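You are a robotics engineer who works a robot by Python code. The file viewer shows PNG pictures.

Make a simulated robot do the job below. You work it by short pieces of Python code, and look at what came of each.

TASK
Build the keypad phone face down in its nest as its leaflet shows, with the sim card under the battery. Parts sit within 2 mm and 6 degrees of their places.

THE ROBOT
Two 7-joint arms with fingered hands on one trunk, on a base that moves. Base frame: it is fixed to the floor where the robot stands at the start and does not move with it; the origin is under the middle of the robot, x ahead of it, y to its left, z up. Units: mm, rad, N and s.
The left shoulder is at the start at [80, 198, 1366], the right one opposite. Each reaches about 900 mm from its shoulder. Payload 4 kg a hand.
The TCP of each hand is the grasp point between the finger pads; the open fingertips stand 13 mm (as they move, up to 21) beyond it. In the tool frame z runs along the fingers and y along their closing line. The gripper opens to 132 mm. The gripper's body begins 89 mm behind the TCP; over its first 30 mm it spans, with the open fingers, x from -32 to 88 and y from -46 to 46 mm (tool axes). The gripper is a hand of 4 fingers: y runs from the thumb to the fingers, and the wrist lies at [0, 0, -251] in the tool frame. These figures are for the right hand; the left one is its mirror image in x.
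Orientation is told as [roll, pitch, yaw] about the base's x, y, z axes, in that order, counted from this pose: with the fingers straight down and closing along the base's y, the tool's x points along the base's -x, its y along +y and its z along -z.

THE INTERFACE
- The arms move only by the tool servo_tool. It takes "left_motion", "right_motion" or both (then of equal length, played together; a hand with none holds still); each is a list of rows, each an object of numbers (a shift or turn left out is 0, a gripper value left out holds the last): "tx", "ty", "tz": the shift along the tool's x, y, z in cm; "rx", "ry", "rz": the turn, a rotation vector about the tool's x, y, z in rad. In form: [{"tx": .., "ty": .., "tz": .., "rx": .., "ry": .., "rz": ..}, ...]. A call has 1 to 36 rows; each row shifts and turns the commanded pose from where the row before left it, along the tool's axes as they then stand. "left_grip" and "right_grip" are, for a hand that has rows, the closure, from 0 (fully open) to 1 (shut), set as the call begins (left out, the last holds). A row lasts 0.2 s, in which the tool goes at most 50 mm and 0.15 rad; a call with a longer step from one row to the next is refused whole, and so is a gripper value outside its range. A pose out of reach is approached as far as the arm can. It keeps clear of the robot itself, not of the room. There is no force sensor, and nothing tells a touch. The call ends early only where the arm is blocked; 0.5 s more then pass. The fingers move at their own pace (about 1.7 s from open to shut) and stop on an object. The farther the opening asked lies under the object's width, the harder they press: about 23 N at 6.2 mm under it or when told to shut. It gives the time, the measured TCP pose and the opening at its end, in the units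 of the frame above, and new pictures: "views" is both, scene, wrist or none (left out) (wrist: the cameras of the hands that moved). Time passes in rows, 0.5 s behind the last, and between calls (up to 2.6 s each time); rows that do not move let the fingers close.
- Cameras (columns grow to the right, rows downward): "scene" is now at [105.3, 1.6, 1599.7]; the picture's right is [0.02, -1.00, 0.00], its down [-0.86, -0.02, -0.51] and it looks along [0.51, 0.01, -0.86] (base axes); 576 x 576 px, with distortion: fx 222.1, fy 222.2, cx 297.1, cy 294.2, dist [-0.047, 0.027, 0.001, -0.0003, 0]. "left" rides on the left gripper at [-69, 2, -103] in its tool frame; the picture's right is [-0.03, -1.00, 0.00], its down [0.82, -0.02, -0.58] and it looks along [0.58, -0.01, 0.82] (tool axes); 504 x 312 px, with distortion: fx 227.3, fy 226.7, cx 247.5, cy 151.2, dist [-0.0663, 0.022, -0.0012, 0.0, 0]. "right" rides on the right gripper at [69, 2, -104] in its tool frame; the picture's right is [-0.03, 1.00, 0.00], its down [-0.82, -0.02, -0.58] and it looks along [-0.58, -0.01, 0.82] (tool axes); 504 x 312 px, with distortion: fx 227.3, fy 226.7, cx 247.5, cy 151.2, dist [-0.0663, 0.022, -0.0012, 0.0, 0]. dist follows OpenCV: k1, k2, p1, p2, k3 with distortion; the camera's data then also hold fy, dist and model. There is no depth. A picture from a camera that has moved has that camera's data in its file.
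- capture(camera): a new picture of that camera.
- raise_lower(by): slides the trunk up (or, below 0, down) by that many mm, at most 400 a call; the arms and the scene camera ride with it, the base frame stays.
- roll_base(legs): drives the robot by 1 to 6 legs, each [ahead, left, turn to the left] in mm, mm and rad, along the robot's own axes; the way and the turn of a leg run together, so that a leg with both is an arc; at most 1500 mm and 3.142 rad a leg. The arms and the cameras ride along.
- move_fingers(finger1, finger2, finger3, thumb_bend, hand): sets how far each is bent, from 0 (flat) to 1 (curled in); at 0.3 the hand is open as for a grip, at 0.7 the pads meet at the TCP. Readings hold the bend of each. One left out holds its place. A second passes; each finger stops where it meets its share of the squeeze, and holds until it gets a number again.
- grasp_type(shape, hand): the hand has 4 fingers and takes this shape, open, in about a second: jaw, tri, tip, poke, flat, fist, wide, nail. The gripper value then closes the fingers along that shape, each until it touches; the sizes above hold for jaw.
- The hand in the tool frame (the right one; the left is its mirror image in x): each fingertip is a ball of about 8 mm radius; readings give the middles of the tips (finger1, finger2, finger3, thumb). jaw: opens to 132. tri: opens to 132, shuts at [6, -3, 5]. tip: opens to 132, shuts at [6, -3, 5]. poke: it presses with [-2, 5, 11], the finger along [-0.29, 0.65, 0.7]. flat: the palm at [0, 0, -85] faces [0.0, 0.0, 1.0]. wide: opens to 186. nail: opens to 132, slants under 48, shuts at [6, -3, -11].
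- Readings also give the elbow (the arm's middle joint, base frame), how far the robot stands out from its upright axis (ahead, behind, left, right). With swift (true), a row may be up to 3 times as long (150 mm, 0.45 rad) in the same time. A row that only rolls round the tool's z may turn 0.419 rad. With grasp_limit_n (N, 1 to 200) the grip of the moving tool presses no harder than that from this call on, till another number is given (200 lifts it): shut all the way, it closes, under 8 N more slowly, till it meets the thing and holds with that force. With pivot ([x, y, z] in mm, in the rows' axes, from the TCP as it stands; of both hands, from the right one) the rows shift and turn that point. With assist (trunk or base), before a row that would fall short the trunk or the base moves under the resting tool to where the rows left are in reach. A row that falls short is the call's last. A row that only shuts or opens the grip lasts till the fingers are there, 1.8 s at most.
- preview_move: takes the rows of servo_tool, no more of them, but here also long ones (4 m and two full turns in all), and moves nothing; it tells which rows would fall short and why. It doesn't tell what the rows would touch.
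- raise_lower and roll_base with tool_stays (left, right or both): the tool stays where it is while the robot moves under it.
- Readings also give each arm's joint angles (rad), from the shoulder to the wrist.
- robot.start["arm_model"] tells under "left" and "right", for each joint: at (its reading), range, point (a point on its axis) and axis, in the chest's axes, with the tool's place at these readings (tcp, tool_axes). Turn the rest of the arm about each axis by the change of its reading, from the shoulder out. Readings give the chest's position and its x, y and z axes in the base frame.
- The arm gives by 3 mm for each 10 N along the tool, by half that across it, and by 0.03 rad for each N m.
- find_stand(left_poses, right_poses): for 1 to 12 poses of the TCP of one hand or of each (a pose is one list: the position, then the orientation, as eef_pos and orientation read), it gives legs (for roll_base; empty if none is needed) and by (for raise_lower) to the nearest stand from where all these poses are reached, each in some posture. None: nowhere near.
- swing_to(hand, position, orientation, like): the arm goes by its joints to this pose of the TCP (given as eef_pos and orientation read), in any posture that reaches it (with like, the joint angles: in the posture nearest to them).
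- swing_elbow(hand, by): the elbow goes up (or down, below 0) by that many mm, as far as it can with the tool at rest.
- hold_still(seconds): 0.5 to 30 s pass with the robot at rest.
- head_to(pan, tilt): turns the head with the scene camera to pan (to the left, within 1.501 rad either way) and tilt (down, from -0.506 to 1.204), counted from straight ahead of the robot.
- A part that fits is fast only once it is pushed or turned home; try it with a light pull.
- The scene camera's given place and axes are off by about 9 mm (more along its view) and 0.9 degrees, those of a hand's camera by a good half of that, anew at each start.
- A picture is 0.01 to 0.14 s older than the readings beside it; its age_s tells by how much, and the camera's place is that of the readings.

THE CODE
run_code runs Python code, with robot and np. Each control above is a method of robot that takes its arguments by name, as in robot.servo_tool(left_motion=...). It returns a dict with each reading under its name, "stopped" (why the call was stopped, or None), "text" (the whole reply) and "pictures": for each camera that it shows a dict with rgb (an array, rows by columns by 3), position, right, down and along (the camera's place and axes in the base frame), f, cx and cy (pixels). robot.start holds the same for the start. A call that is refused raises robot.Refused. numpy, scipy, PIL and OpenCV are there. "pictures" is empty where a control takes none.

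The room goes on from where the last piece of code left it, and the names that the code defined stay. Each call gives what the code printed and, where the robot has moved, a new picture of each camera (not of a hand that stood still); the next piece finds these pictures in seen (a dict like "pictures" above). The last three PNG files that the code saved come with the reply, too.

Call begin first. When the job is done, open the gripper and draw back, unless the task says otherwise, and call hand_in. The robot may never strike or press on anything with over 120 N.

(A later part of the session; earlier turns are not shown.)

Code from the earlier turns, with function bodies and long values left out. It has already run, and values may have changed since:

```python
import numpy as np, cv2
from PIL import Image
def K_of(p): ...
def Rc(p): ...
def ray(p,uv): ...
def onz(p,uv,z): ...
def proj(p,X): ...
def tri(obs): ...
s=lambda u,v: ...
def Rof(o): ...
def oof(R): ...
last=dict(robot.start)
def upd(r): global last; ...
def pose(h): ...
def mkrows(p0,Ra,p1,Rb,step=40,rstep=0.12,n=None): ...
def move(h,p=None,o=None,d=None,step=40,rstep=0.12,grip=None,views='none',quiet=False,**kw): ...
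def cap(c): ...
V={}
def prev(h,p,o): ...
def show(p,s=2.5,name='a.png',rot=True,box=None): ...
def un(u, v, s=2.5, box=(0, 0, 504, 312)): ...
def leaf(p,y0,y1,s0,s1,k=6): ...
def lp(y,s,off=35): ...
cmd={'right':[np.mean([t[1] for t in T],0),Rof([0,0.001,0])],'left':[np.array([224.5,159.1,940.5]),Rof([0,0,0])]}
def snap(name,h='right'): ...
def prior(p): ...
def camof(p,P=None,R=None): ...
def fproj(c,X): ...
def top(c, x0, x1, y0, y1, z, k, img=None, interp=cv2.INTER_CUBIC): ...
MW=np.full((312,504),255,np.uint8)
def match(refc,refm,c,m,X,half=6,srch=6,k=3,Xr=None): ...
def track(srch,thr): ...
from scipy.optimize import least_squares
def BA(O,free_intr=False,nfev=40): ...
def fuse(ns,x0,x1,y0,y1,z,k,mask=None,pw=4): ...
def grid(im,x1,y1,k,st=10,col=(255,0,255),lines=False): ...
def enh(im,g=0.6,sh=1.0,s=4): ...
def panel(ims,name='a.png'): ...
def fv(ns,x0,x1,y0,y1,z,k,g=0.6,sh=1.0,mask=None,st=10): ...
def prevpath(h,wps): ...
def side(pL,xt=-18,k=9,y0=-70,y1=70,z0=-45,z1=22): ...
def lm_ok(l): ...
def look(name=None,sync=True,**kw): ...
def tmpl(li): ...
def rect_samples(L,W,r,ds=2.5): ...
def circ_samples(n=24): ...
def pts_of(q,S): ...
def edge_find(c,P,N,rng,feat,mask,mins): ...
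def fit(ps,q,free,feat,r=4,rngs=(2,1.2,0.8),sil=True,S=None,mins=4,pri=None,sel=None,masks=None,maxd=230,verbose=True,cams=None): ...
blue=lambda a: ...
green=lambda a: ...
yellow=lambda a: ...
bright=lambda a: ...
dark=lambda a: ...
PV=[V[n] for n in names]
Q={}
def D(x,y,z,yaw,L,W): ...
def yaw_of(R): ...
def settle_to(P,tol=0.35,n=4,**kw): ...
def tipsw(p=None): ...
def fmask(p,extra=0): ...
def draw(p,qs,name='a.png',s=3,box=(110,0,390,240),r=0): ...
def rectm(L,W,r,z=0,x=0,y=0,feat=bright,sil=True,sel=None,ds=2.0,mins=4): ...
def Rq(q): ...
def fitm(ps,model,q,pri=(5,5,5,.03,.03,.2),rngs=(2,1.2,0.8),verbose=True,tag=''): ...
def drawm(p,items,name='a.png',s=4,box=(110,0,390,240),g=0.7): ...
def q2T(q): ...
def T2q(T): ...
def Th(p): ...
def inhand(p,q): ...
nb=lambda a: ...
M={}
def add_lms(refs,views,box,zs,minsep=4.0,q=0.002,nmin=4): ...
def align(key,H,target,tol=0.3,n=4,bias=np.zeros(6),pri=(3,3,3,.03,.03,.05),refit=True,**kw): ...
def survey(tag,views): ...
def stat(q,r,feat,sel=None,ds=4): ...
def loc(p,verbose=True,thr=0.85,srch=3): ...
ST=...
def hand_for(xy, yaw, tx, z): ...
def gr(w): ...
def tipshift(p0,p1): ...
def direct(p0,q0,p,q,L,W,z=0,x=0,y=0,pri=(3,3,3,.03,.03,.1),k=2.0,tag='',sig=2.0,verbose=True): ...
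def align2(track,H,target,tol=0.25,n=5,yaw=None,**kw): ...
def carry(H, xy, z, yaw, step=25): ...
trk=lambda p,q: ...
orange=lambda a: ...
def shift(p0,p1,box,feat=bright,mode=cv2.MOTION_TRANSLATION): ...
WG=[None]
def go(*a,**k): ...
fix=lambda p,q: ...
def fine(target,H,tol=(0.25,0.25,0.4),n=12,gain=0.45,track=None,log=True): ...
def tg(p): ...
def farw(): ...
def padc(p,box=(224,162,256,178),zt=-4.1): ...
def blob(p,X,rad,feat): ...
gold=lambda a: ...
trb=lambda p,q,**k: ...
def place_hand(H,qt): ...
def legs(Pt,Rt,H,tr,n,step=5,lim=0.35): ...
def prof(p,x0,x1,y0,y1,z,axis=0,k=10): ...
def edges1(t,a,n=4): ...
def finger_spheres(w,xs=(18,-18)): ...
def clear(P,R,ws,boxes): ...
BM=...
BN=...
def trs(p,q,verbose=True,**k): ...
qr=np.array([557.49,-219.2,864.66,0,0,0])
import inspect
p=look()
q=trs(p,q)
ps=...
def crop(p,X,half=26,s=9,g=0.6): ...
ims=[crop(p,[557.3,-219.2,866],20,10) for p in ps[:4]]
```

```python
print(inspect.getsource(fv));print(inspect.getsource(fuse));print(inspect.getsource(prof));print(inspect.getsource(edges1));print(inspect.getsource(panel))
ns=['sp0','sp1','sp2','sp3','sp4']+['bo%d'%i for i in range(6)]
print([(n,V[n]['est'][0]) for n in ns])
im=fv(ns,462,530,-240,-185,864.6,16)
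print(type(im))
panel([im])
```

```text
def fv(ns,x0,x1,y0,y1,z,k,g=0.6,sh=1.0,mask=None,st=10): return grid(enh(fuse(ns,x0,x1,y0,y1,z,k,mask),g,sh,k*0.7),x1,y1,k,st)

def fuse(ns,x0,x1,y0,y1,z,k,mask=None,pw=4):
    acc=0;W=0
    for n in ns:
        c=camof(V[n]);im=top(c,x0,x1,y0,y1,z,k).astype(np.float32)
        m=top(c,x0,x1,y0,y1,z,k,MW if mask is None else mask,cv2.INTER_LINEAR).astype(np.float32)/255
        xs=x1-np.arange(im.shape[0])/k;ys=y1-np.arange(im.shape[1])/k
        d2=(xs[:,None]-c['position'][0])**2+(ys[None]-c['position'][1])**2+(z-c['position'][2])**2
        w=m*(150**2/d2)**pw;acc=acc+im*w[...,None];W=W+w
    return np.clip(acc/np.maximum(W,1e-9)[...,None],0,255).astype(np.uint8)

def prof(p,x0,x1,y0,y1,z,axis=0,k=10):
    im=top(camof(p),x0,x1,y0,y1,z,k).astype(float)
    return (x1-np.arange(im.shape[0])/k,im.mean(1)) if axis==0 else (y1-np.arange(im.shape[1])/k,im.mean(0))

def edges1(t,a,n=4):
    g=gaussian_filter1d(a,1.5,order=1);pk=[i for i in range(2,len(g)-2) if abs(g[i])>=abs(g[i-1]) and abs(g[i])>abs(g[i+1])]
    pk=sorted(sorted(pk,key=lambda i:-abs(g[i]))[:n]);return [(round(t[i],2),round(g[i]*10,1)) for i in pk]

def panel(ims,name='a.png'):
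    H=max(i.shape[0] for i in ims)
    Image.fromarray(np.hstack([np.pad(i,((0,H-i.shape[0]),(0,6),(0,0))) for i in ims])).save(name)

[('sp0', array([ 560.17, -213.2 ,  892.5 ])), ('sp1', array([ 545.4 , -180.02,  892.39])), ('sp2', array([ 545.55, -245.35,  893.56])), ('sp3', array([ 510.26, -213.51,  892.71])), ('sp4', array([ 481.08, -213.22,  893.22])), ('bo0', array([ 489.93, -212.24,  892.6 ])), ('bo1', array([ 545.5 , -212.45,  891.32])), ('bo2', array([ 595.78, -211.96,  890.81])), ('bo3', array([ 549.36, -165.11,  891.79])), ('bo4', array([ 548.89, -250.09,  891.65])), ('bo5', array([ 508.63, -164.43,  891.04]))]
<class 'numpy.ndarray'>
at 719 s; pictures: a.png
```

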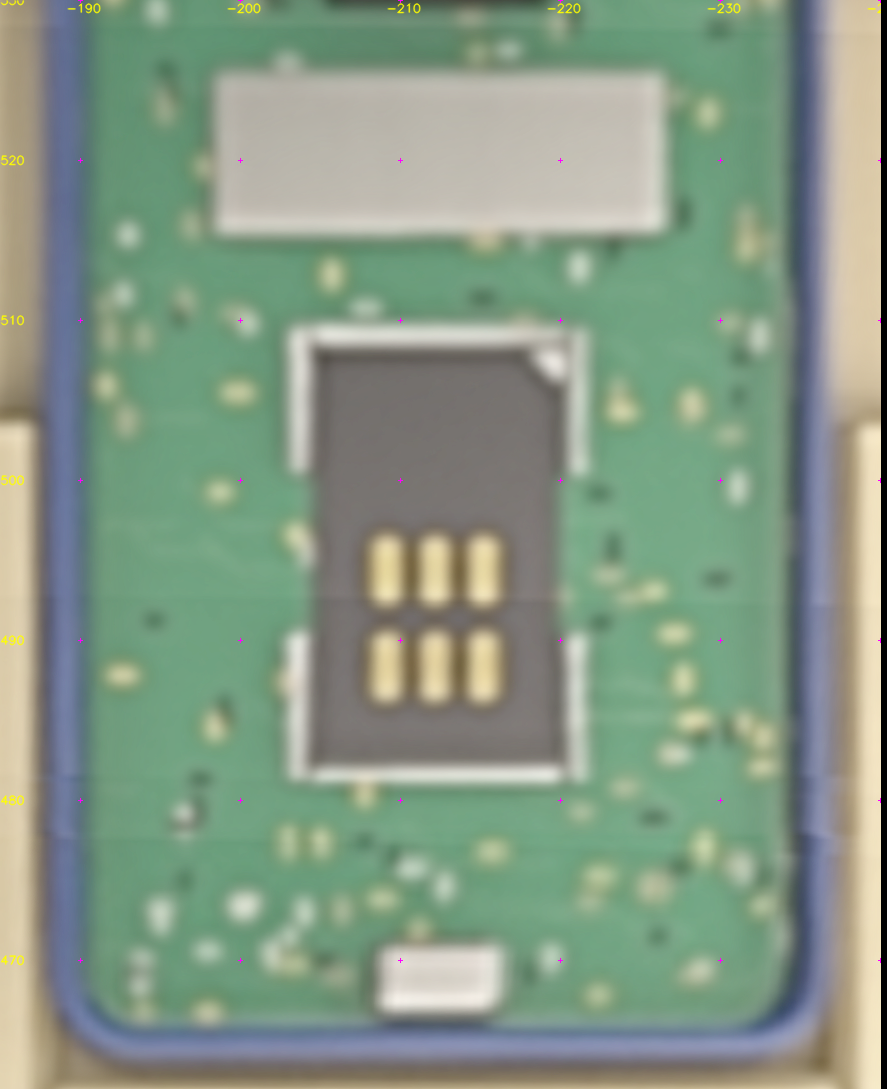

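```python
go([520,-100,930],[0,0.1,0],quiet=True)
fr=survey('fr',[([530,68,900],[0,0.1,0]),([590,68,897],[0,0.1,0]),([650,68,897],[0,0.1,0]),([610,25,897],[0,0.1,0]),([610,110,897],[0,0.1,0])])
panel([fv([p['name'] for p in fr],525,660,35,102,866.5,8),fv([p['name'] for p in fr],525,660,35,102,869.5,8)])
```

```text
loc fr0 (22, 13) med 0.16 0.02 P [530.38  67.93 900.38] o [-0.0023, 0.1019, 0.0022] dr [ 0.46 -0.05  0.11] sd [0.07 0.08 0.14]
loc fr1 (3, 30) med 3.40 0.06 P [589.26  69.53 895.64] o [-0.004, 0.102, 0.0017] dr [-0.98  0.6  -0.89] sd [0.26 0.21 0.29]
clock: 726.8
left_eef_pos: [235.1, 151.4, 930.1]
left_orientation: [-0.002, -0.002, 3.003]
left_width: 52.5
left_shape: jaw
left_bend: [0.54, 0.54, 0.54, 0.54]
left_fingertips: [[-18.2, 34.0, 4.9], [18.5, 34.0, 5.6], [18.0, -33.6, 5.1], [-18.3, -34.7, 5.2]]
left_joint angles: [-0.302, -0.531, 0.049, 2.503, 1.965, 2.728, 0.56]
left_elbow: [-44.1, 238.2, 1080.2]
right_eef_pos: [593.6, 68.9, 897.6]
right_orientation: [-0.005, 0.102, 0.002]
right_width: 185.7
right_shape: wide
right_bend: [0.03, 0.02, 0.02, 0.0]
right_fingertips: [[17.7, 101.5, -12.1], [-18.2, 102.3, -12.8], [-18.3, -102.2, -12.7], [18.9, -100.6, -14.3]]
right_joint angles: [-0.459, 1.185, -0.178, 0.274, 2.691, 1.641, 1.525]
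right_elbow: [365.0, -61.2, 1269.5]
trunk travel left (down, up): [-803.0, 37.0]
robot x, y, heading: [2.1, 0.1, -0.003]
stands out: [664.0, 275.0, 299.0, 287.0]
chest position: [1.9, 0.5, 1391.0]
chest axes: [[1.0, 0.0, -0.002], [0.0, 1.0, -0.001], [0.002, 0.001, 1.0]]
head pan, tilt: [0.019, 1.037]
Traceback (most recent call last):
  File "code105", line 2, in <module>
    fr=survey('fr',[([530,68,900],[0,0.1,0]),([590,68,897],[0,0.1,0]),([650,68,897],[0,0.1,0]),([610,25,897],[0,0.1,0]),([610,110,897],[0,0.1,0])])
  File "code40", line 9, in survey
    go(pp,o,quiet=True);ps.append(look('%s%d'%(tag,i),sync=False))
    ~~^^^^^^^^^^^^^^^^^
  File "code51", line 5, in go
    r=_go(*a,**k)
  File "code17", line 21, in go
    if np.linalg.norm(e)>12: print(r['text']);raise RuntimeError('far off')
                                              ^^^^^^^^^^^^^^^^^^^^^^^^^^^^^
RuntimeError: far off
at 727 s; pictures: scene, right
```

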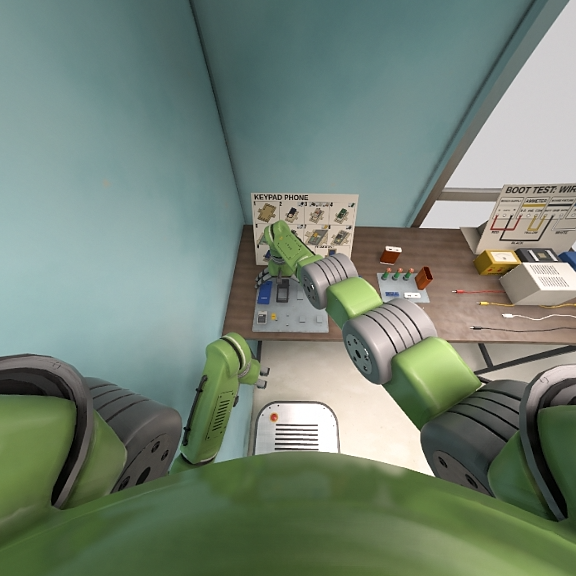

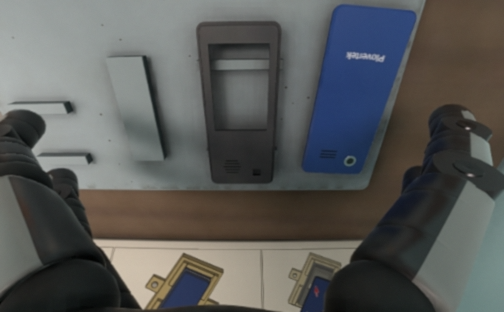

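```python
cmd['right']=list(pose('right'))
go([530,40,930],[0,0.1,0])
r=upd(robot.raise_lower(by=-140,tool_stays='both'));print(r['text'][:1500])
```

```text
r cmd [530.  40. 930.] err [-0.6 -2.1 -0.4] mrad [ 1. -3. -1.] w 185.7
clock: 731.0
left_eef_pos: [235.2, 150.2, 930.2]
left_orientation: [-0.002, -0.002, 3.003]
left_width: 52.5
left_shape: jaw
left_bend: [0.54, 0.54, 0.54, 0.54]
left_fingertips: [[-18.2, 34.0, 4.9], [18.5, 34.0, 5.6], [18.0, -33.6, 5.1], [-18.3, -34.7, 5.2]]
left_joint angles: [-0.304, -0.553, 0.122, 2.496, 1.826, 2.88, 0.422]
left_elbow: [-43.4, 233.7, 1067.1]
left hand out of reach, approached as far as the arm can: row 1
right_eef_pos: [529.9, 38.1, 930.2]
right_orientation: [0.001, 0.097, -0.001]
right_width: 185.7
right_shape: wide
right_bend: [0.03, 0.02, 0.02, 0.0]
right_fingertips: [[17.7, 101.5, -12.1], [-18.2, 102.3, -12.8], [-18.3, -102.2, -12.7], [18.9, -100.6, -14.3]]
right_joint angles: [-0.461, 0.565, 0.117, 1.169, 2.192, 2.517, 1.049]
right_elbow: [281.3, -100.2, 1128.6]
trunk travel left (down, up): [-790.0, 50.0]
robot x, y, heading: [2.1, 0.1, -0.003]
stands out: [613.0, 275.0, 298.0, 288.0]
chest position: [1.5, 0.8, 1380.3]
chest axes: [[1.0, 0.0, -0.0015], [0.0, 1.0, -0.0007], [0.0015, 0.0007, 1.0]]
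head pan, tilt: [0.019, 1.037]
at 731 s; pictures: scene, right
```

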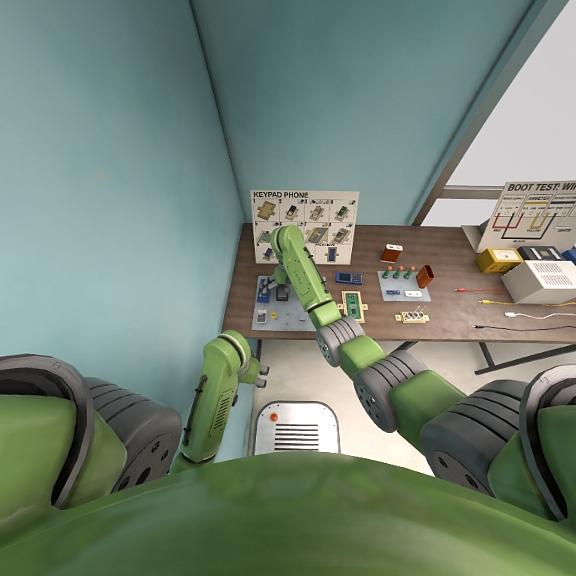

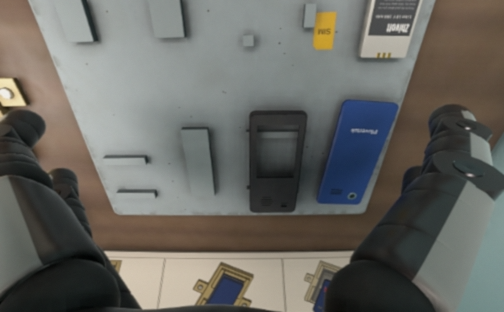

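```python
r=upd(robot.raise_lower(by=-125,tool_stays='right'));print(r['text'][:1500])
cmd['left']=list(pose('left'))
```

```text
clock: 733.6
left_eef_pos: [234.6, 150.8, 804.7]
left_orientation: [-0.002, -0.001, 3.003]
left_width: 52.5
left_shape: jaw
left_bend: [0.54, 0.54, 0.54, 0.54]
left_fingertips: [[-18.2, 34.0, 4.9], [18.5, 34.0, 5.6], [18.0, -33.6, 5.1], [-18.3, -34.7, 5.2]]
left_joint angles: [-0.304, -0.457, -0.058, 2.583, 1.824, 2.882, 0.421]
left_elbow: [-41.2, 234.9, 944.6]
right_eef_pos: [530.1, 38.3, 930.7]
right_orientation: [0.001, 0.097, -0.001]
right_width: 185.7
right_shape: wide
right_bend: [0.03, 0.02, 0.02, 0.0]
right_fingertips: [[17.7, 101.5, -12.1], [-18.2, 102.3, -12.8], [-18.3, -102.2, -12.7], [18.9, -100.6, -14.3]]
right_joint angles: [-0.461, 0.372, 0.939, 0.667, 1.883, 2.875, 0.745]
right_elbow: [290.0, -94.3, 1093.7]
trunk travel left (down, up): [-665.0, 175.0]
robot x, y, heading: [2.1, 0.1, -0.003]
stands out: [616.0, 275.0, 298.0, 288.0]
chest position: [2.0, 1.7, 1257.7]
chest axes: [[1.0, 0.0, -0.0015], [0.0, 1.0, -0.0007], [0.0015, 0.0007, 1.0]]
head pan, tilt: [0.019, 1.037]
at 734 s; pictures: scene, left
```

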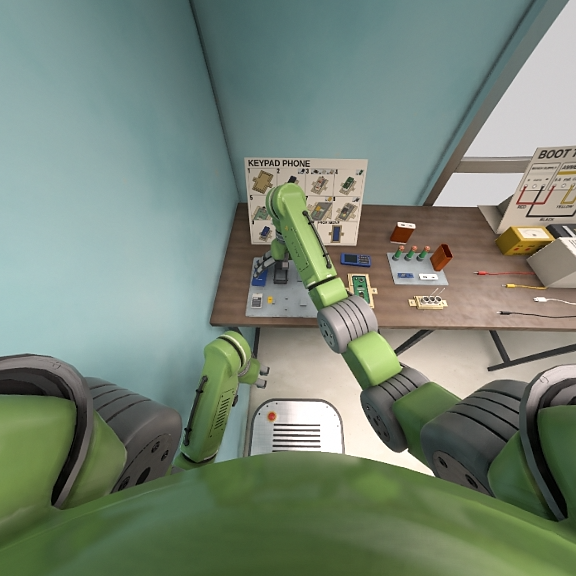

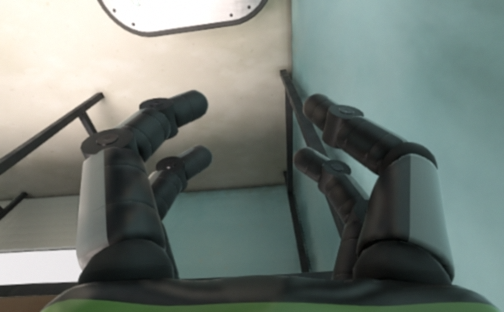

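```python
am=robot.start['arm_model']['right']
print(am.keys() if isinstance(am,dict) else am)
for k,v in am.items(): print(k,v)
def prev(p,o,h='right'):
    P,R=cmd[h];rows=mkrows(P,R,np.array(p,float),Rof(o),30,0.12)
    r=robot.preview_move(**{h+'_motion':rows});return r['text']
for p in ([591.8,68.3,865],[584.5,141.7,860],[519.7,-212.4,870],[478,100,853],[468,142,863]):
    print(p,prev(p,[0,0,0]))
```

```text
dict_keys(['at', 'range', 'point', 'axis', 'slides', 'tcp', 'tool_axes'])
at [-0.2433, -0.76585, 1.37235, 1.45368, 1.84691, 2.86007, 0.51958]
range [[-1.8675, 1.8675], [-1.15192, 2.16421], [-0.45379, 1.65806], [0.03491, 2.56563], [-2.86234, 2.86234], [-2.86234, 2.86234], [-3.00197, 3.00197]]
point [[78.7, -197.6, 100.2], [78.8, -197.6, 0.2], [-34.1, -225.7, -121.0], [87.7, -195.4, -238.3], [187.7, -170.6, -224.1], [365.4, -126.5, -126.4], [365.4, -126.5, -196.4]]
axis [[0.0009, 0.0001, -1.0], [0.241, -0.9705, 0.0002], [0.241, -0.9705, 0.0002], [0.241, -0.9705, 0.0002], [0.8562, 0.2127, 0.4709], [0.7521, 0.4299, -0.4995], [0.0009, 0.0001, -1.0]]
slides [False, False, False, False, False, False, False]
tcp [365.6, -126.5, -377.7]
tool_axes [[-1.0, 0.0, -0.0009], [0.0, 1.0, 0.0001], [0.0009, 0.0001, -1.0]]
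[591.8, 68.3, 865] every row is in reach
right fingertips at the last pose, as now bent (base frame): [[573.0, 168.0, 878.0], [609.0, 169.0, 879.0], [609.0, -35.0, 878.0], [572.0, -34.0, 879.0]]
[584.5, 141.7, 860] every row is in reach
right fingertips at the last pose, as now bent (base frame): [[566.0, 241.0, 873.0], [602.0, 242.0, 874.0], [602.0, 38.0, 873.0], [565.0, 39.0, 874.0]]
[519.7, -212.4, 870] every row is in reach
right fingertips at the last pose, as now bent (base frame): [[501.0, -112.0, 882.0], [537.0, -111.0, 883.0], [537.0, -315.0, 882.0], [500.0, -314.0, 883.0]]
[478, 100, 853] every row is in reach
right fingertips at the last pose, as now bent (base frame): [[459.0, 200.0, 865.0], [495.0, 201.0, 866.0], [495.0, -3.0, 866.0], [458.0, -2.0, 867.0]]
[468, 142, 863] every row is in reach
right fingertips at the last pose, as now bent (base frame): [[449.0, 242.0, 875.0], [485.0, 243.0, 877.0], [485.0, 39.0, 876.0], [448.0, 40.0, 877.0]]
at 734 s; pictures: scene
```

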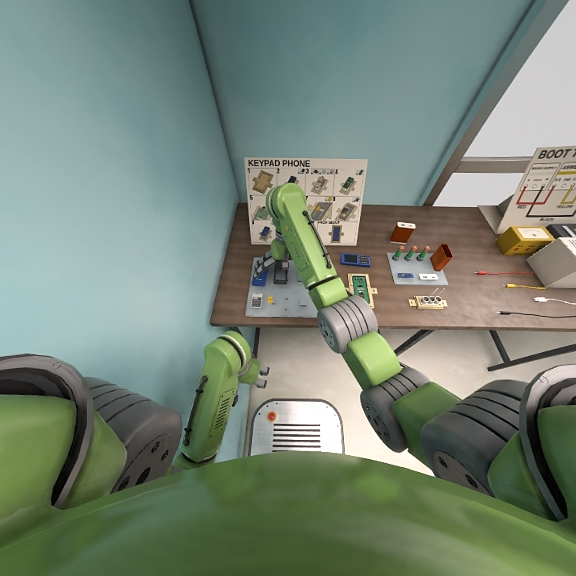

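```python
fr=[V['fr0']]+survey('fs',[([535,68,897],[0,0.1,0]),([585,68,893],[0,0.1,0]),([625,68,893],[0,0.1,0]),([590,20,893],[0,0.1,0]),([590,112,893],[0,0.1,0])])
print(last['right_joint angles'],last['right_elbow'])
panel([fv([p['name'] for p in fr],525,660,35,102,866.5,8),fv([p['name'] for p in fr],525,660,35,102,869.5,8)])
```

```text
loc fs0 (22, 13) med 0.19 0.06 P [534.42  66.92 897.03] o [0.0007, 0.0985, 0.0002] dr [ 0.82  0.   -0.33] sd [0.07 0.08 0.15]
loc fs1 (10, 12) med 0.26 0.08 P [585.04  67.43 893.39] o [0.0005, 0.0974, 0.0006] dr [ 0.07 -0.54  0.03] sd [0.1  0.11 0.19]
loc fs2 (3, 8) med 0.51 0.03 P [624.82  67.07 892.4 ] o [0.0011, 0.0981, 0.0012] dr [-0.06 -0.12  0.01] sd [0.18 0.17 0.27]
loc fs3 (13, 11) med 0.32 0.05 P [589.48  18.23 893.27] o [0.0017, 0.0975, 0.001] dr [-0.49  0.21 -0.23] sd [0.09 0.1  0.08]
loc fs4 (7, 11) med 0.21 0.03 P [588.69 111.19 893.47] o [0.0007, 0.0984, -0.0002] dr [ 0.38  0.42 -0.06] sd [0.11 0.1  0.26]
[-0.525, 0.967, 0.194, 0.579, 2.354, 2.297, 1.267] [344.5, -45.0, 1129.6]
at 741 s; pictures: scene, right, a.png
```

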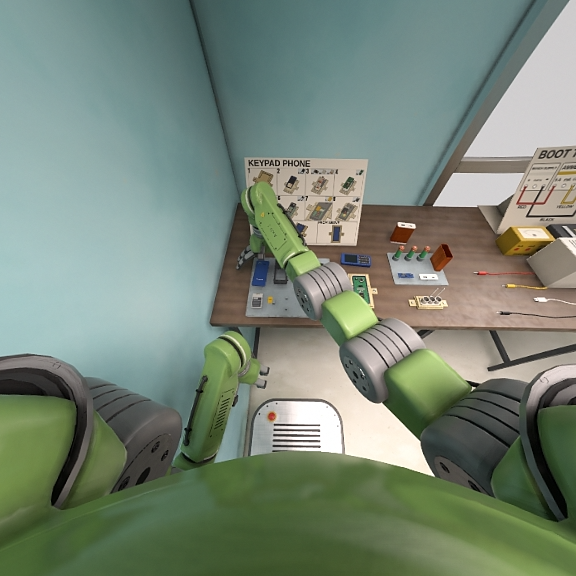

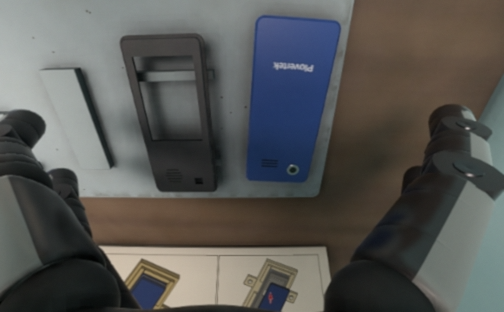

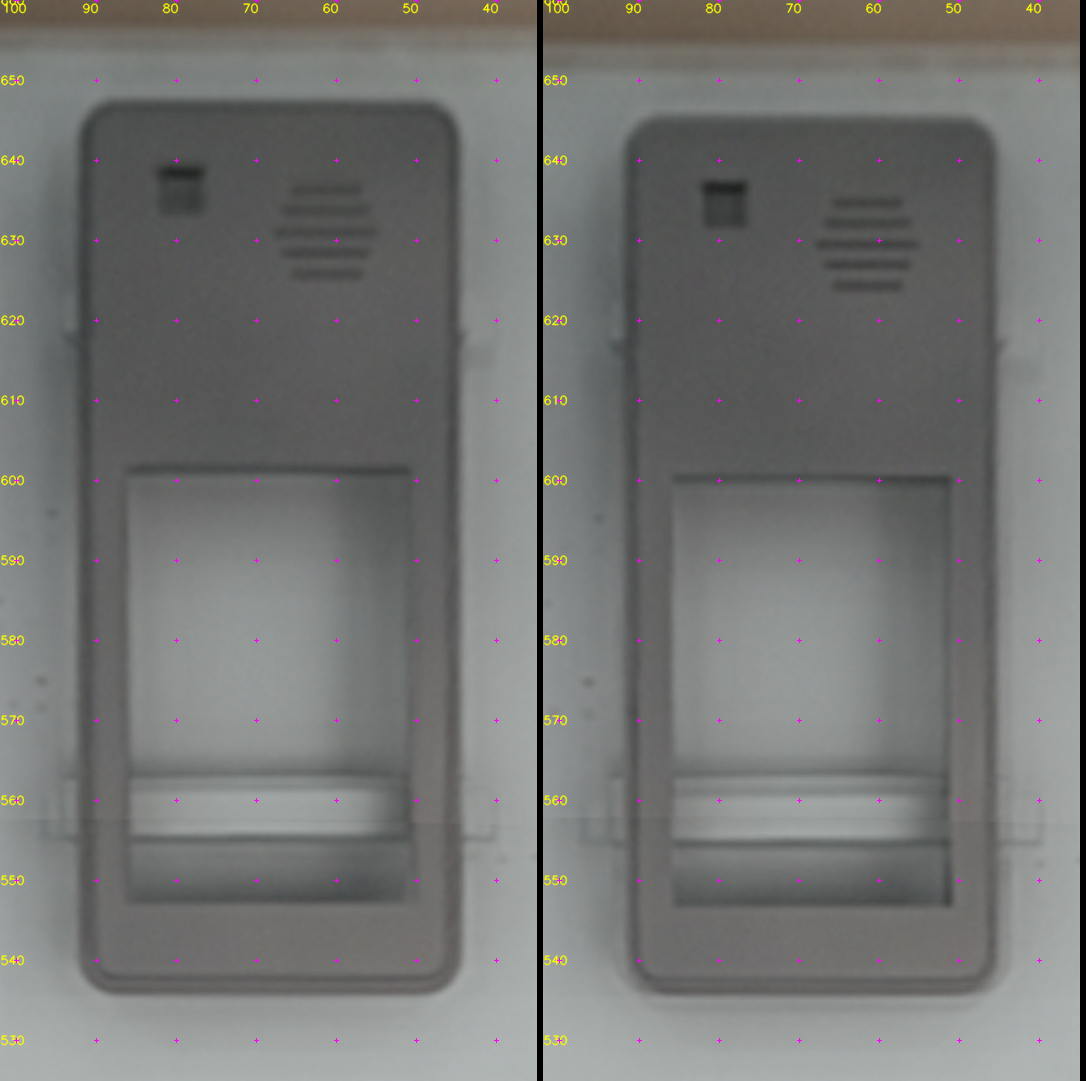

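```python
go([520,68,915],[0,0.1,0],quiet=True)
print(prev([530,55,895],[0,-0.75,0]))
```

```text
every row is in reach
right fingertips at the last pose, as now bent (base frame): [[508.0, 155.0, 892.0], [533.0, 156.0, 917.0], [534.0, -48.0, 917.0], [506.0, -47.0, 892.0]]
at 742 s; pictures: scene, right
```

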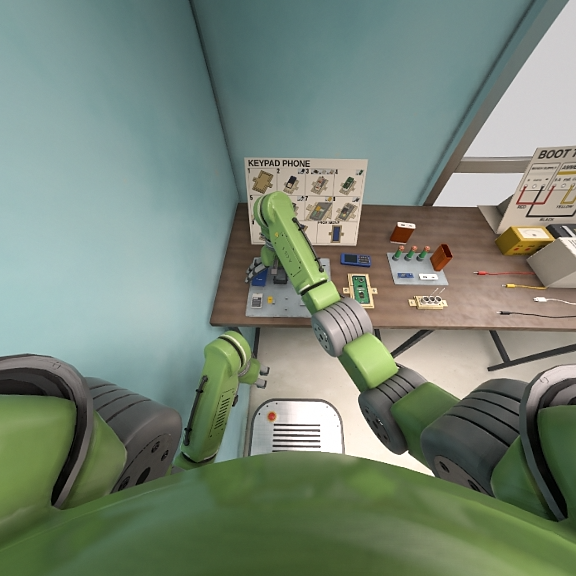

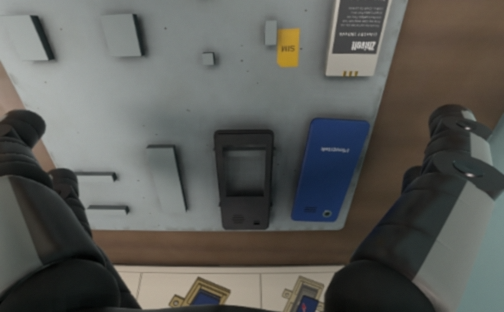

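```python
go([540,68,915],[0,-0.7,0],quiet=True)
go([560,68,893],[0,-0.7,0],quiet=True);p=look('fl0',sync=False)
print(camof(p)['position'],last['right_elbow'],last['right_joint angles'])
a=crop(p,[540,68,864],70,8,0.5)[280:840]
go([575,105,893],[0,-0.7,0],quiet=True);p=look('fl1',sync=False)
b=crop(p,[560,80,864],70,8,0.5)[280:840]
Image.fromarray(np.vstack([a,b])).save('a.png')
```

```text
loc fl0 (6, 2) med 0.32 0.07 P [559.13  65.72 893.74] o [0.0016, -0.7029, 0.002] dr [0.07 1.04 0.38] sd [0.22 0.12 0.13]
[439.22  71.33 929.64] [172.8, -120.2, 986.4] [-0.695, -0.087, 0.773, 1.335, 2.175, 1.749, 1.649]
loc fl1 (5, 16) med 1.52 0.11 P [575.35 104.22 892.51] o [0.0023, -0.7027, 0.0016] dr [0.63 0.37 0.03] sd [0.43 0.18 0.18]
at 747 s; pictures: scene, right, a.png
```

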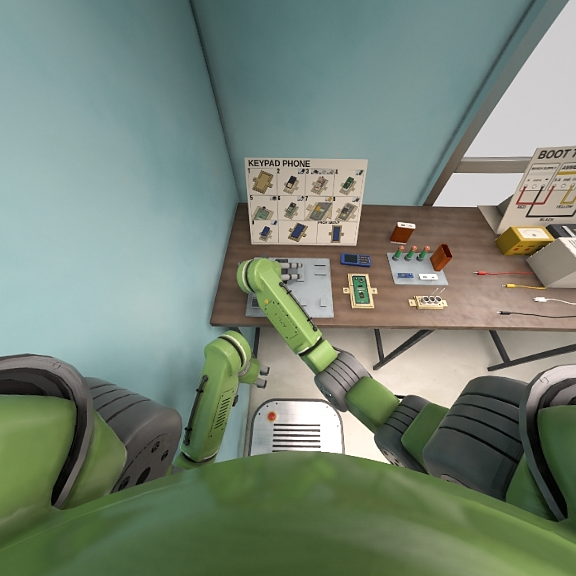

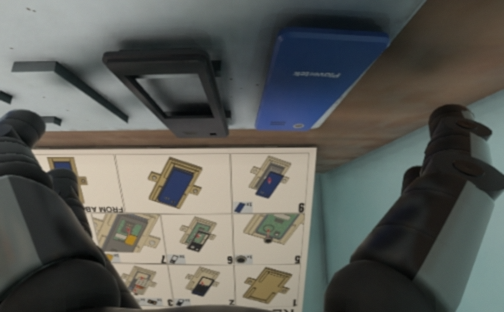

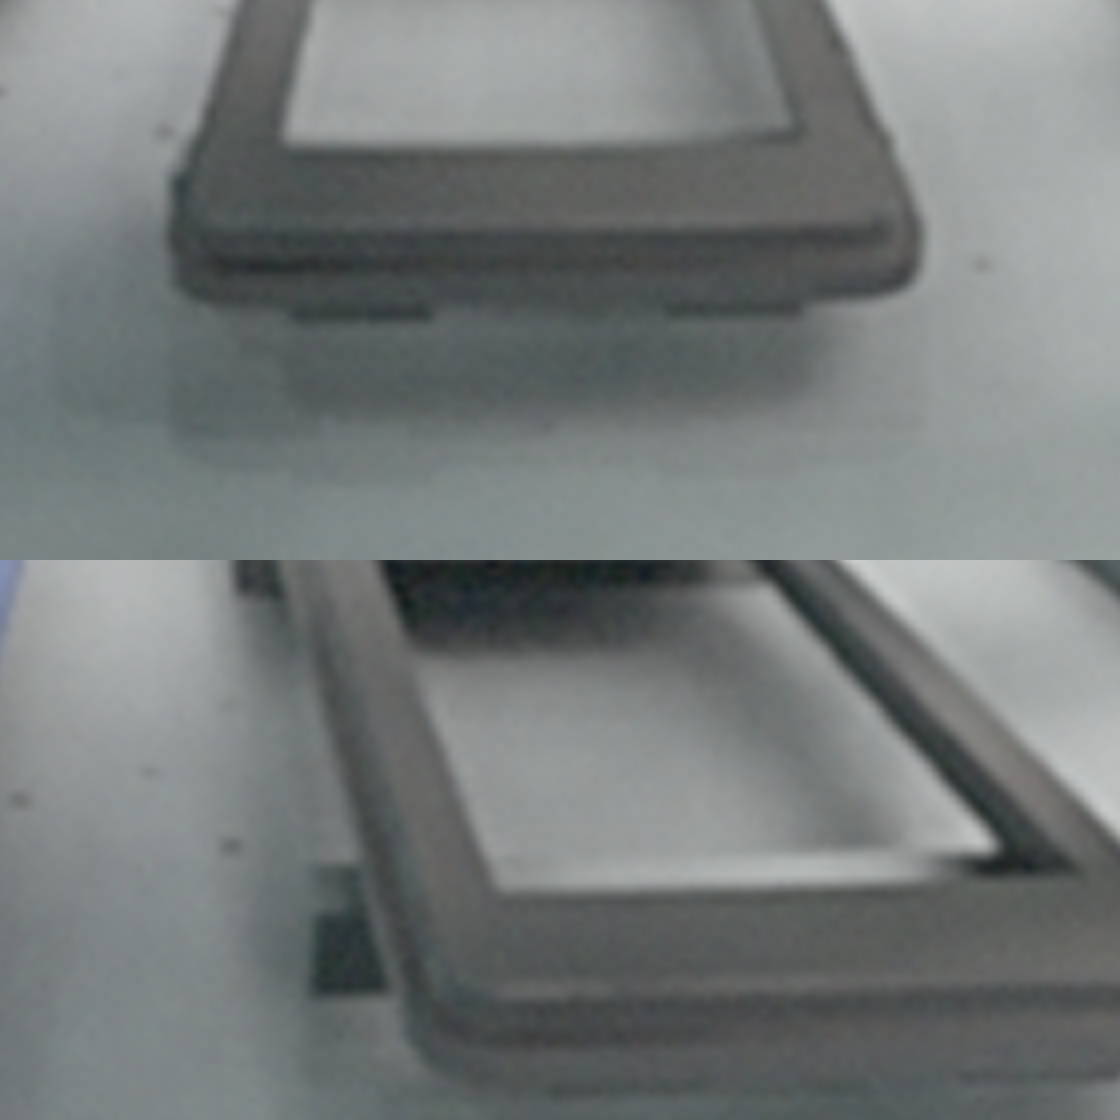

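```python
def vert(p,x,y0,y1,z0,z1,k=16):
    ys=y1-np.arange(int((y1-y0)*k))/k;zs=z1-np.arange(int((z1-z0)*k))/k
    Y,Z=np.meshgrid(ys,zs);X=np.stack([np.full_like(Y,x),Y,Z],-1);uv=fproj(camof(p),X).astype(np.float32)
    im=cv2.remap(enh(p['rgb'],0.5,0.5,1.5),uv[...,0],uv[...,1],cv2.INTER_CUBIC)
    for z in range(int(np.ceil(z0)),int(z1)+1):
        r=int((z1-z)*k);cv2.line(im,(0,r),(14 if z%2 else 26,r),(255,255,0),1)
        if z%2==0: cv2.putText(im,str(z),(28,r+4),0,0.4,(255,255,0),1)
    return im
ims=[vert(V[n],535.8,36,100,854,874) for n in ('fl0','fl1','fr0')]
Image.fromarray(np.vstack(ims)).save('a.png')
for n in ('fl0','fl1','fs0','fr0','fs1'):
    c=camof(V[n]);zs=np.arange(852,876,0.1);ys=np.arange(62,75,0.5);Y,Z=np.meshgrid(ys,zs);uv=fproj(c,np.stack([np.full_like(Y,535.8),Y,Z],-1)).astype(np.float32)
    a=cv2.remap(V[n]['rgb'].astype(np.float32).mean(2),uv[...,0],uv[...,1],cv2.INTER_CUBIC).mean(1)
    print(n,c['position'],edges1(zs,np.log(a)*100,6))
show(V['fl1'],4,'b.png',box=(90,140,330,312))
```

```text
fl0 [439.22  71.33 929.64] [(np.float64(856.3), np.float32(-20.2)), (np.float64(863.7), np.float32(-20.5)), (np.float64(864.3), np.float32(-22.3)), (np.float64(866.8), np.float32(-25.9)), (np.float64(869.6), np.float32(58.6)), (np.float64(875.2), np.float32(83.6))]
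fl1 [455.45 109.81 928.45] [(np.float64(856.3), np.float32(-14.8)), (np.float64(858.3), np.float32(-26.3)), (np.float64(862.9), np.float32(-11.7)), (np.float64(867.5), np.float32(-21.0)), (np.float64(869.3), np.float32(47.4)), (np.float64(875.5), np.float32(76.8))]
fs0 [ 476.79   72.85 1008.14] [(np.float64(862.0), np.float32(-6.0)), (np.float64(865.2), np.float32(-27.7)), (np.float64(866.8), np.float32(4.6)), (np.float64(867.9), np.float32(6.9)), (np.float64(869.9), np.float32(-16.6)), (np.float64(873.0), np.float32(18.0))]
fr0 [ 473.11   74.06 1011.66] [(np.float64(856.8), np.float32(-3.7)), (np.float64(864.3), np.float32(-28.5)), (np.float64(865.7), np.float32(-18.4)), (np.float64(867.1), np.float32(7.7)), (np.float64(870.0), np.float32(-8.1)), (np.float64(872.6), np.float32(17.9))]
fs1 [ 527.29   73.36 1004.43] [(np.float64(862.1), np.float32(-3.0)), (np.float64(862.9), np.float32(-3.4)), (np.float64(863.7), np.float32(-3.7)), (np.float64(864.5), np.float32(-3.6)), (np.float64(865.2), np.float32(-3.3)), (np.float64(865.8), np.float32(-3.2))]
at 747 s; pictures: a.png, b.png
```

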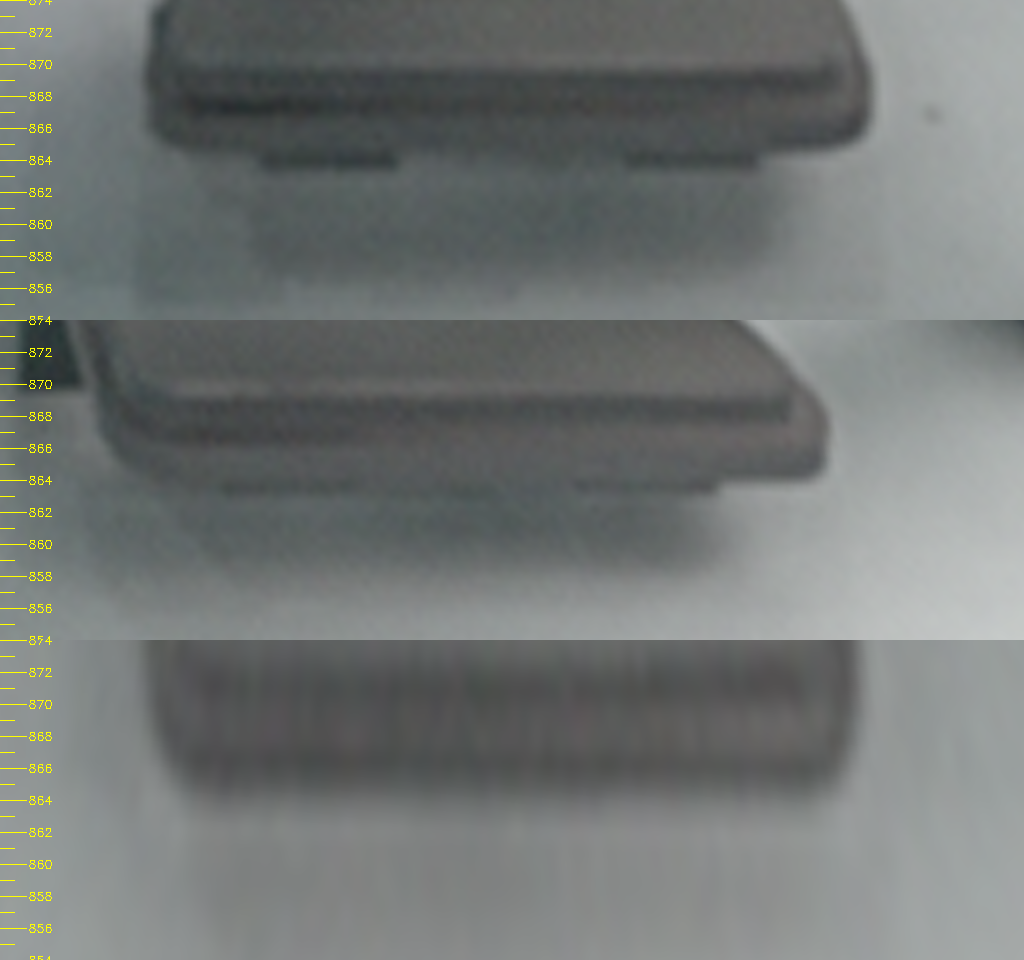

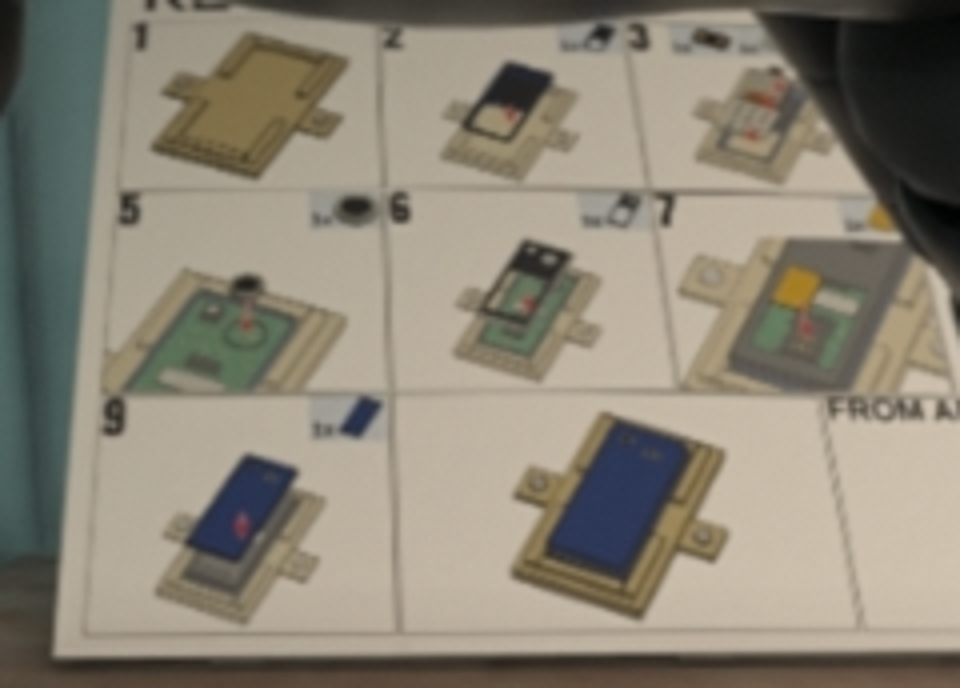

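```python
go([560,68,915],[0,-0.7,0],quiet=True);go([560,68,915],[0,0.0,0],quiet=True)
print(BM);print(BN)
print([(len(m['P']),m['P'].mean(0)) for m in ST])
```

```text
{'A': (480, 487.6, 40.2, 48, 850, 860.5), 'B': (460, 475.5, 83.6, 91.2, 850, 860.5), 'C': (438.5, 444.6, 41, 47.7, 850, 860.5), 'kst': (454, 478, -23, 0, 850, 860.5), 'bst': (554, 630, -15.5, 8, 850, 860.5), 'frame': (535.8, 648, 44.3, 92.3, 858, 869.5), 'cover': (527, 641, 116, 168, 850, 865.2), 'batt': (441, 494.2, 125, 159.2, 850, 867.6)}
{'cam': (558.5, 567, -205.2, -196.8, 860, 869.3), 'conn': (529.5, 535.3, -219.5, -205, 860, 867.8), 'rimR': (463.7, 575.8, -236.5, -234.6, 860, 866.4), 'rimL': (463.7, 575.8, -190.2, -188.4, 860, 866.4), 'rimF': (574, 575.8, -236.5, -188.4, 860, 866.4)}
[(88, array([ 519.51, -212.88,  858.94])), (46, array([ 519.41, -212.85,  855.14])), (88, array([538.07,  32.22, 854.47])), (24, array([ 462., -213.,  863.]))]
at 751 s; pictures: scene, right
```

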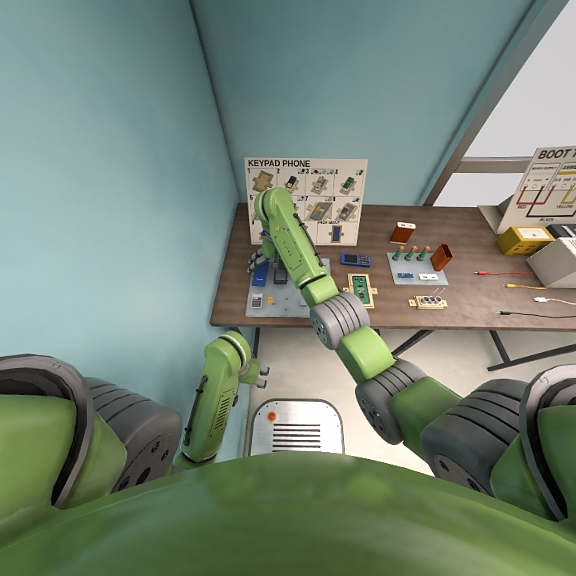

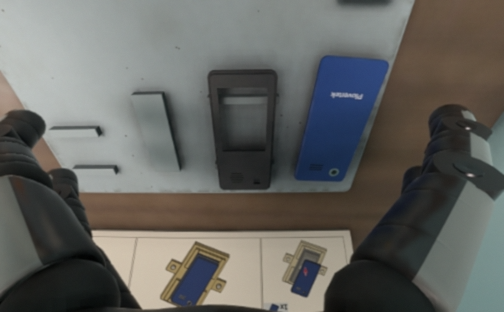

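```python
fps=[V[n] for n in('fr0','fs0','fs1','fs2','fs3','fs4','fl0')]+[V[n] if isinstance(n,str) else n for n in PV]
qo=fit(fps,Q['frame'],['x','y','z','yaw','L','W'],dark,r=5)
bright_=bright
# opening: silhouette = edges whose inner wall faces away from the camera
def fit_hole(ps,q0,free):
    x=np.array([q0[k] for k in free],float)
    for rng in(2,1.2,.8):
        q=dict(q0);q.update(zip(free,x));S=rect_samples(q['L'],q['W'],2);P,N=pts_of(q,S);ob=[]
        for p in ps:
            c=camof(p);t,ok=edge_find(c,P,N,rng,bright,MW if p['shape']=='wide' else fmask(p),4);v=c['position']-P;d=np.linalg.norm(v,axis=1);ok&=(d<230)&((v*N).sum(1)/d>-0.03)
            ob+= [(i,c['position'],P[i]+N[i]*t[i]-c['position'],150/d[i]) for i in np.where(ok)[0]]
        I,C,E,w=map(np.array,zip(*ob))
        def res(x):
            qq=dict(q0);qq.update(zip(free,x));P,N=pts_of(qq,S);P=P[I];Y=C+E*((P[:,2]-C[:,2])/E[:,2])[:,None];return ((Y-P)*N[I]).sum(1)*w/0.15
        s=least_squares(res,x,loss='cauchy');x=s.x
    print(dict(zip(free,np.round(x,3))),np.sqrt(np.diag(np.linalg.pinv(s.jac.T@s.jac))),len(I));q.update(zip(free,x));return q
qh=fit_hole(fps,D(574.3,68.3,868.8,0,53.5,35),['x','y','z','L','W'])
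qh=fit_hole(fps,D(574.3,68.3,868.8,0,53.5,35),['x','y','L','W'])
for n in ('fr0','fs0','fs1','fs2','fs3','fs4'):
    p=V[n];t,a=prof(p,530,650,62,75,868.8);print(n,camof(p)['position'],edges1(t,np.log(a.mean(1))*100,9))
```

```text
x=591.73(0.02) y=68.30(0.01) z=866.57(0.03) yaw°=-0.00(0.01) L=111.97(0.04) W=47.89(0.02) n 1304 med 0.08
{'x': np.float64(573.707), 'y': np.float64(68.24), 'z': np.float64(869.34), 'L': np.float64(54.032), 'W': np.float64(35.286)} [0.04 0.02 0.04 0.09 0.04] 307
{'x': np.float64(574.391), 'y': np.float64(68.344), 'L': np.float64(52.694), 'W': np.float64(34.982)} [0.04 0.02 0.08 0.03] 289
fr0 [ 473.11   74.06 1011.66] [(np.float64(645.5), np.float64(-15.5)), (np.float64(600.0), np.float64(-43.6)), (np.float64(595.6), np.float64(15.3)), (np.float64(594.6), np.float64(19.0)), (np.float64(593.5), np.float64(19.2)), (np.float64(552.5), np.float64(-52.3)), (np.float64(537.5), np.float64(-36.5)), (np.float64(536.3), np.float64(15.8)), (np.float64(533.9), np.float64(63.8))]
fs0 [ 476.79   72.85 1008.14] [(np.float64(645.0), np.float64(-25.4)), (np.float64(600.3), np.float64(-46.6)), (np.float64(595.0), np.float64(20.9)), (np.float64(594.0), np.float64(17.8)), (np.float64(558.0), np.float64(17.9)), (np.float64(552.5), np.float64(-57.8)), (np.float64(537.6), np.float64(-39.8)), (np.float64(536.3), np.float64(36.0)), (np.float64(534.2), np.float64(66.9))]
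fs1 [ 527.29   73.36 1004.43] [(np.float64(645.6), np.float64(-42.3)), (np.float64(644.8), np.float64(-33.1)), (np.float64(600.9), np.float64(-27.1)), (np.float64(599.7), np.float64(41.1)), (np.float64(560.5), np.float64(38.9)), (np.float64(555.2), np.float64(-66.8)), (np.float64(553.9), np.float64(32.8)), (np.float64(546.8), np.float64(41.9)), (np.float64(535.5), np.float64(50.9))]
code114:20: RuntimeWarning: divide by zero encountered in log
  p=V[n];t,a=prof(p,530,650,62,75,868.8);print(n,camof(p)['position'],edges1(t,np.log(a.mean(1))*100,9))
fs2 [ 567.14   72.9  1003.48] [(np.float64(646.0), np.float64(-66.0)), (np.float64(630.4), np.float64(-17.4)), (np.float64(626.7), np.float64(19.7)), (np.float64(601.1), np.float64(-16.8)), (np.float64(600.2), np.float64(42.6)), (np.float64(565.2), np.float64(-41.5)), (np.float64(564.1), np.float64(-44.5)), (np.float64(563.2), np.float64(132.6)), (np.float64(557.6), np.float64(-36.1))]
fs3 [ 531.73   24.01 1004.33] [(np.float64(645.6), np.float64(-46.6)), (np.float64(601.0), np.float64(-33.0)), (np.float64(599.8), np.float64(45.7)), (np.float64(560.9), np.float64(56.0)), (np.float64(555.3), np.float64(-67.7)), (np.float64(554.3), np.float64(24.5)), (np.float64(546.8), np.float64(51.9)), (np.float64(537.9), np.float64(-20.2)), (np.float64(535.6), np.float64(62.0))]
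fs4 [ 531.05  117.14 1004.56] [(np.float64(645.2), np.float64(-64.3)), (np.float64(601.0), np.float64(-33.1)), (np.float64(599.7), np.float64(38.1)), (np.float64(560.9), np.float64(42.3)), (np.float64(555.3), np.float64(-73.9)), (np.float64(554.3), np.float64(32.0)), (np.float64(546.9), np.float64(63.4)), (np.float64(538.1), np.float64(-25.4)), (np.float64(535.7), np.float64(52.3))]
at 751 s; pictures: none, as the robot has not moved
```

```python
M['frame']=[rectm(112,47.9,5,feat=dark),rectm(54,35.3,2,z=2.75,x=-18.0,feat=bright,sil='hole')]
qf=np.array([591.73,68.3,866.57,0,0,0.])
upd(robot.grasp_type(shape='nail',hand='right'))
go([595.7,68.3,895],[0,0,0],grip=gr(46),pad=6,grasp_limit_n=200)
print(last['right_fingertips'])
print(clear(np.array([595.7,68.3,862.7]),Rof([0,0,0]),[(46,46),(41,41)],{k:v for k,v in BM.items() if k!='frame'}))
go([595.7,68.3,874],quiet=True)
p=look();q=fitm([p],M['frame'],qf,pri=(3,3,3,.002,.002,.02),tag='frame')
drawm(p,[(M['frame'],q)])
```

```text
r cmd [595.7  68.3 895. ] err [-0.4 -1.1 -0.2] mrad [ 3. -3. -1.] w 48.0
[[17.9, 32.1, -10.3], [-17.6, 31.5, -11.2], [-17.6, -32.3, -11.5], [19.1, -31.9, -11.2]]
(np.float64(5.2), 'cover')
loc v302 (7, 5) med 0.28 0.04 P [595.04  66.47 875.07] o [0.0021, -0.0034, -0.0006] dr [-0.91  0.18  0.32] sd [0.08 0.12 0.16]
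frame [592.49  67.96 866.8   -0.11   0.29  -0.15] sd [0.05 0.02 0.06 0.1  0.05 0.03] n 111 med 0.05
at 756 s; pictures: scene, right, a.png
```

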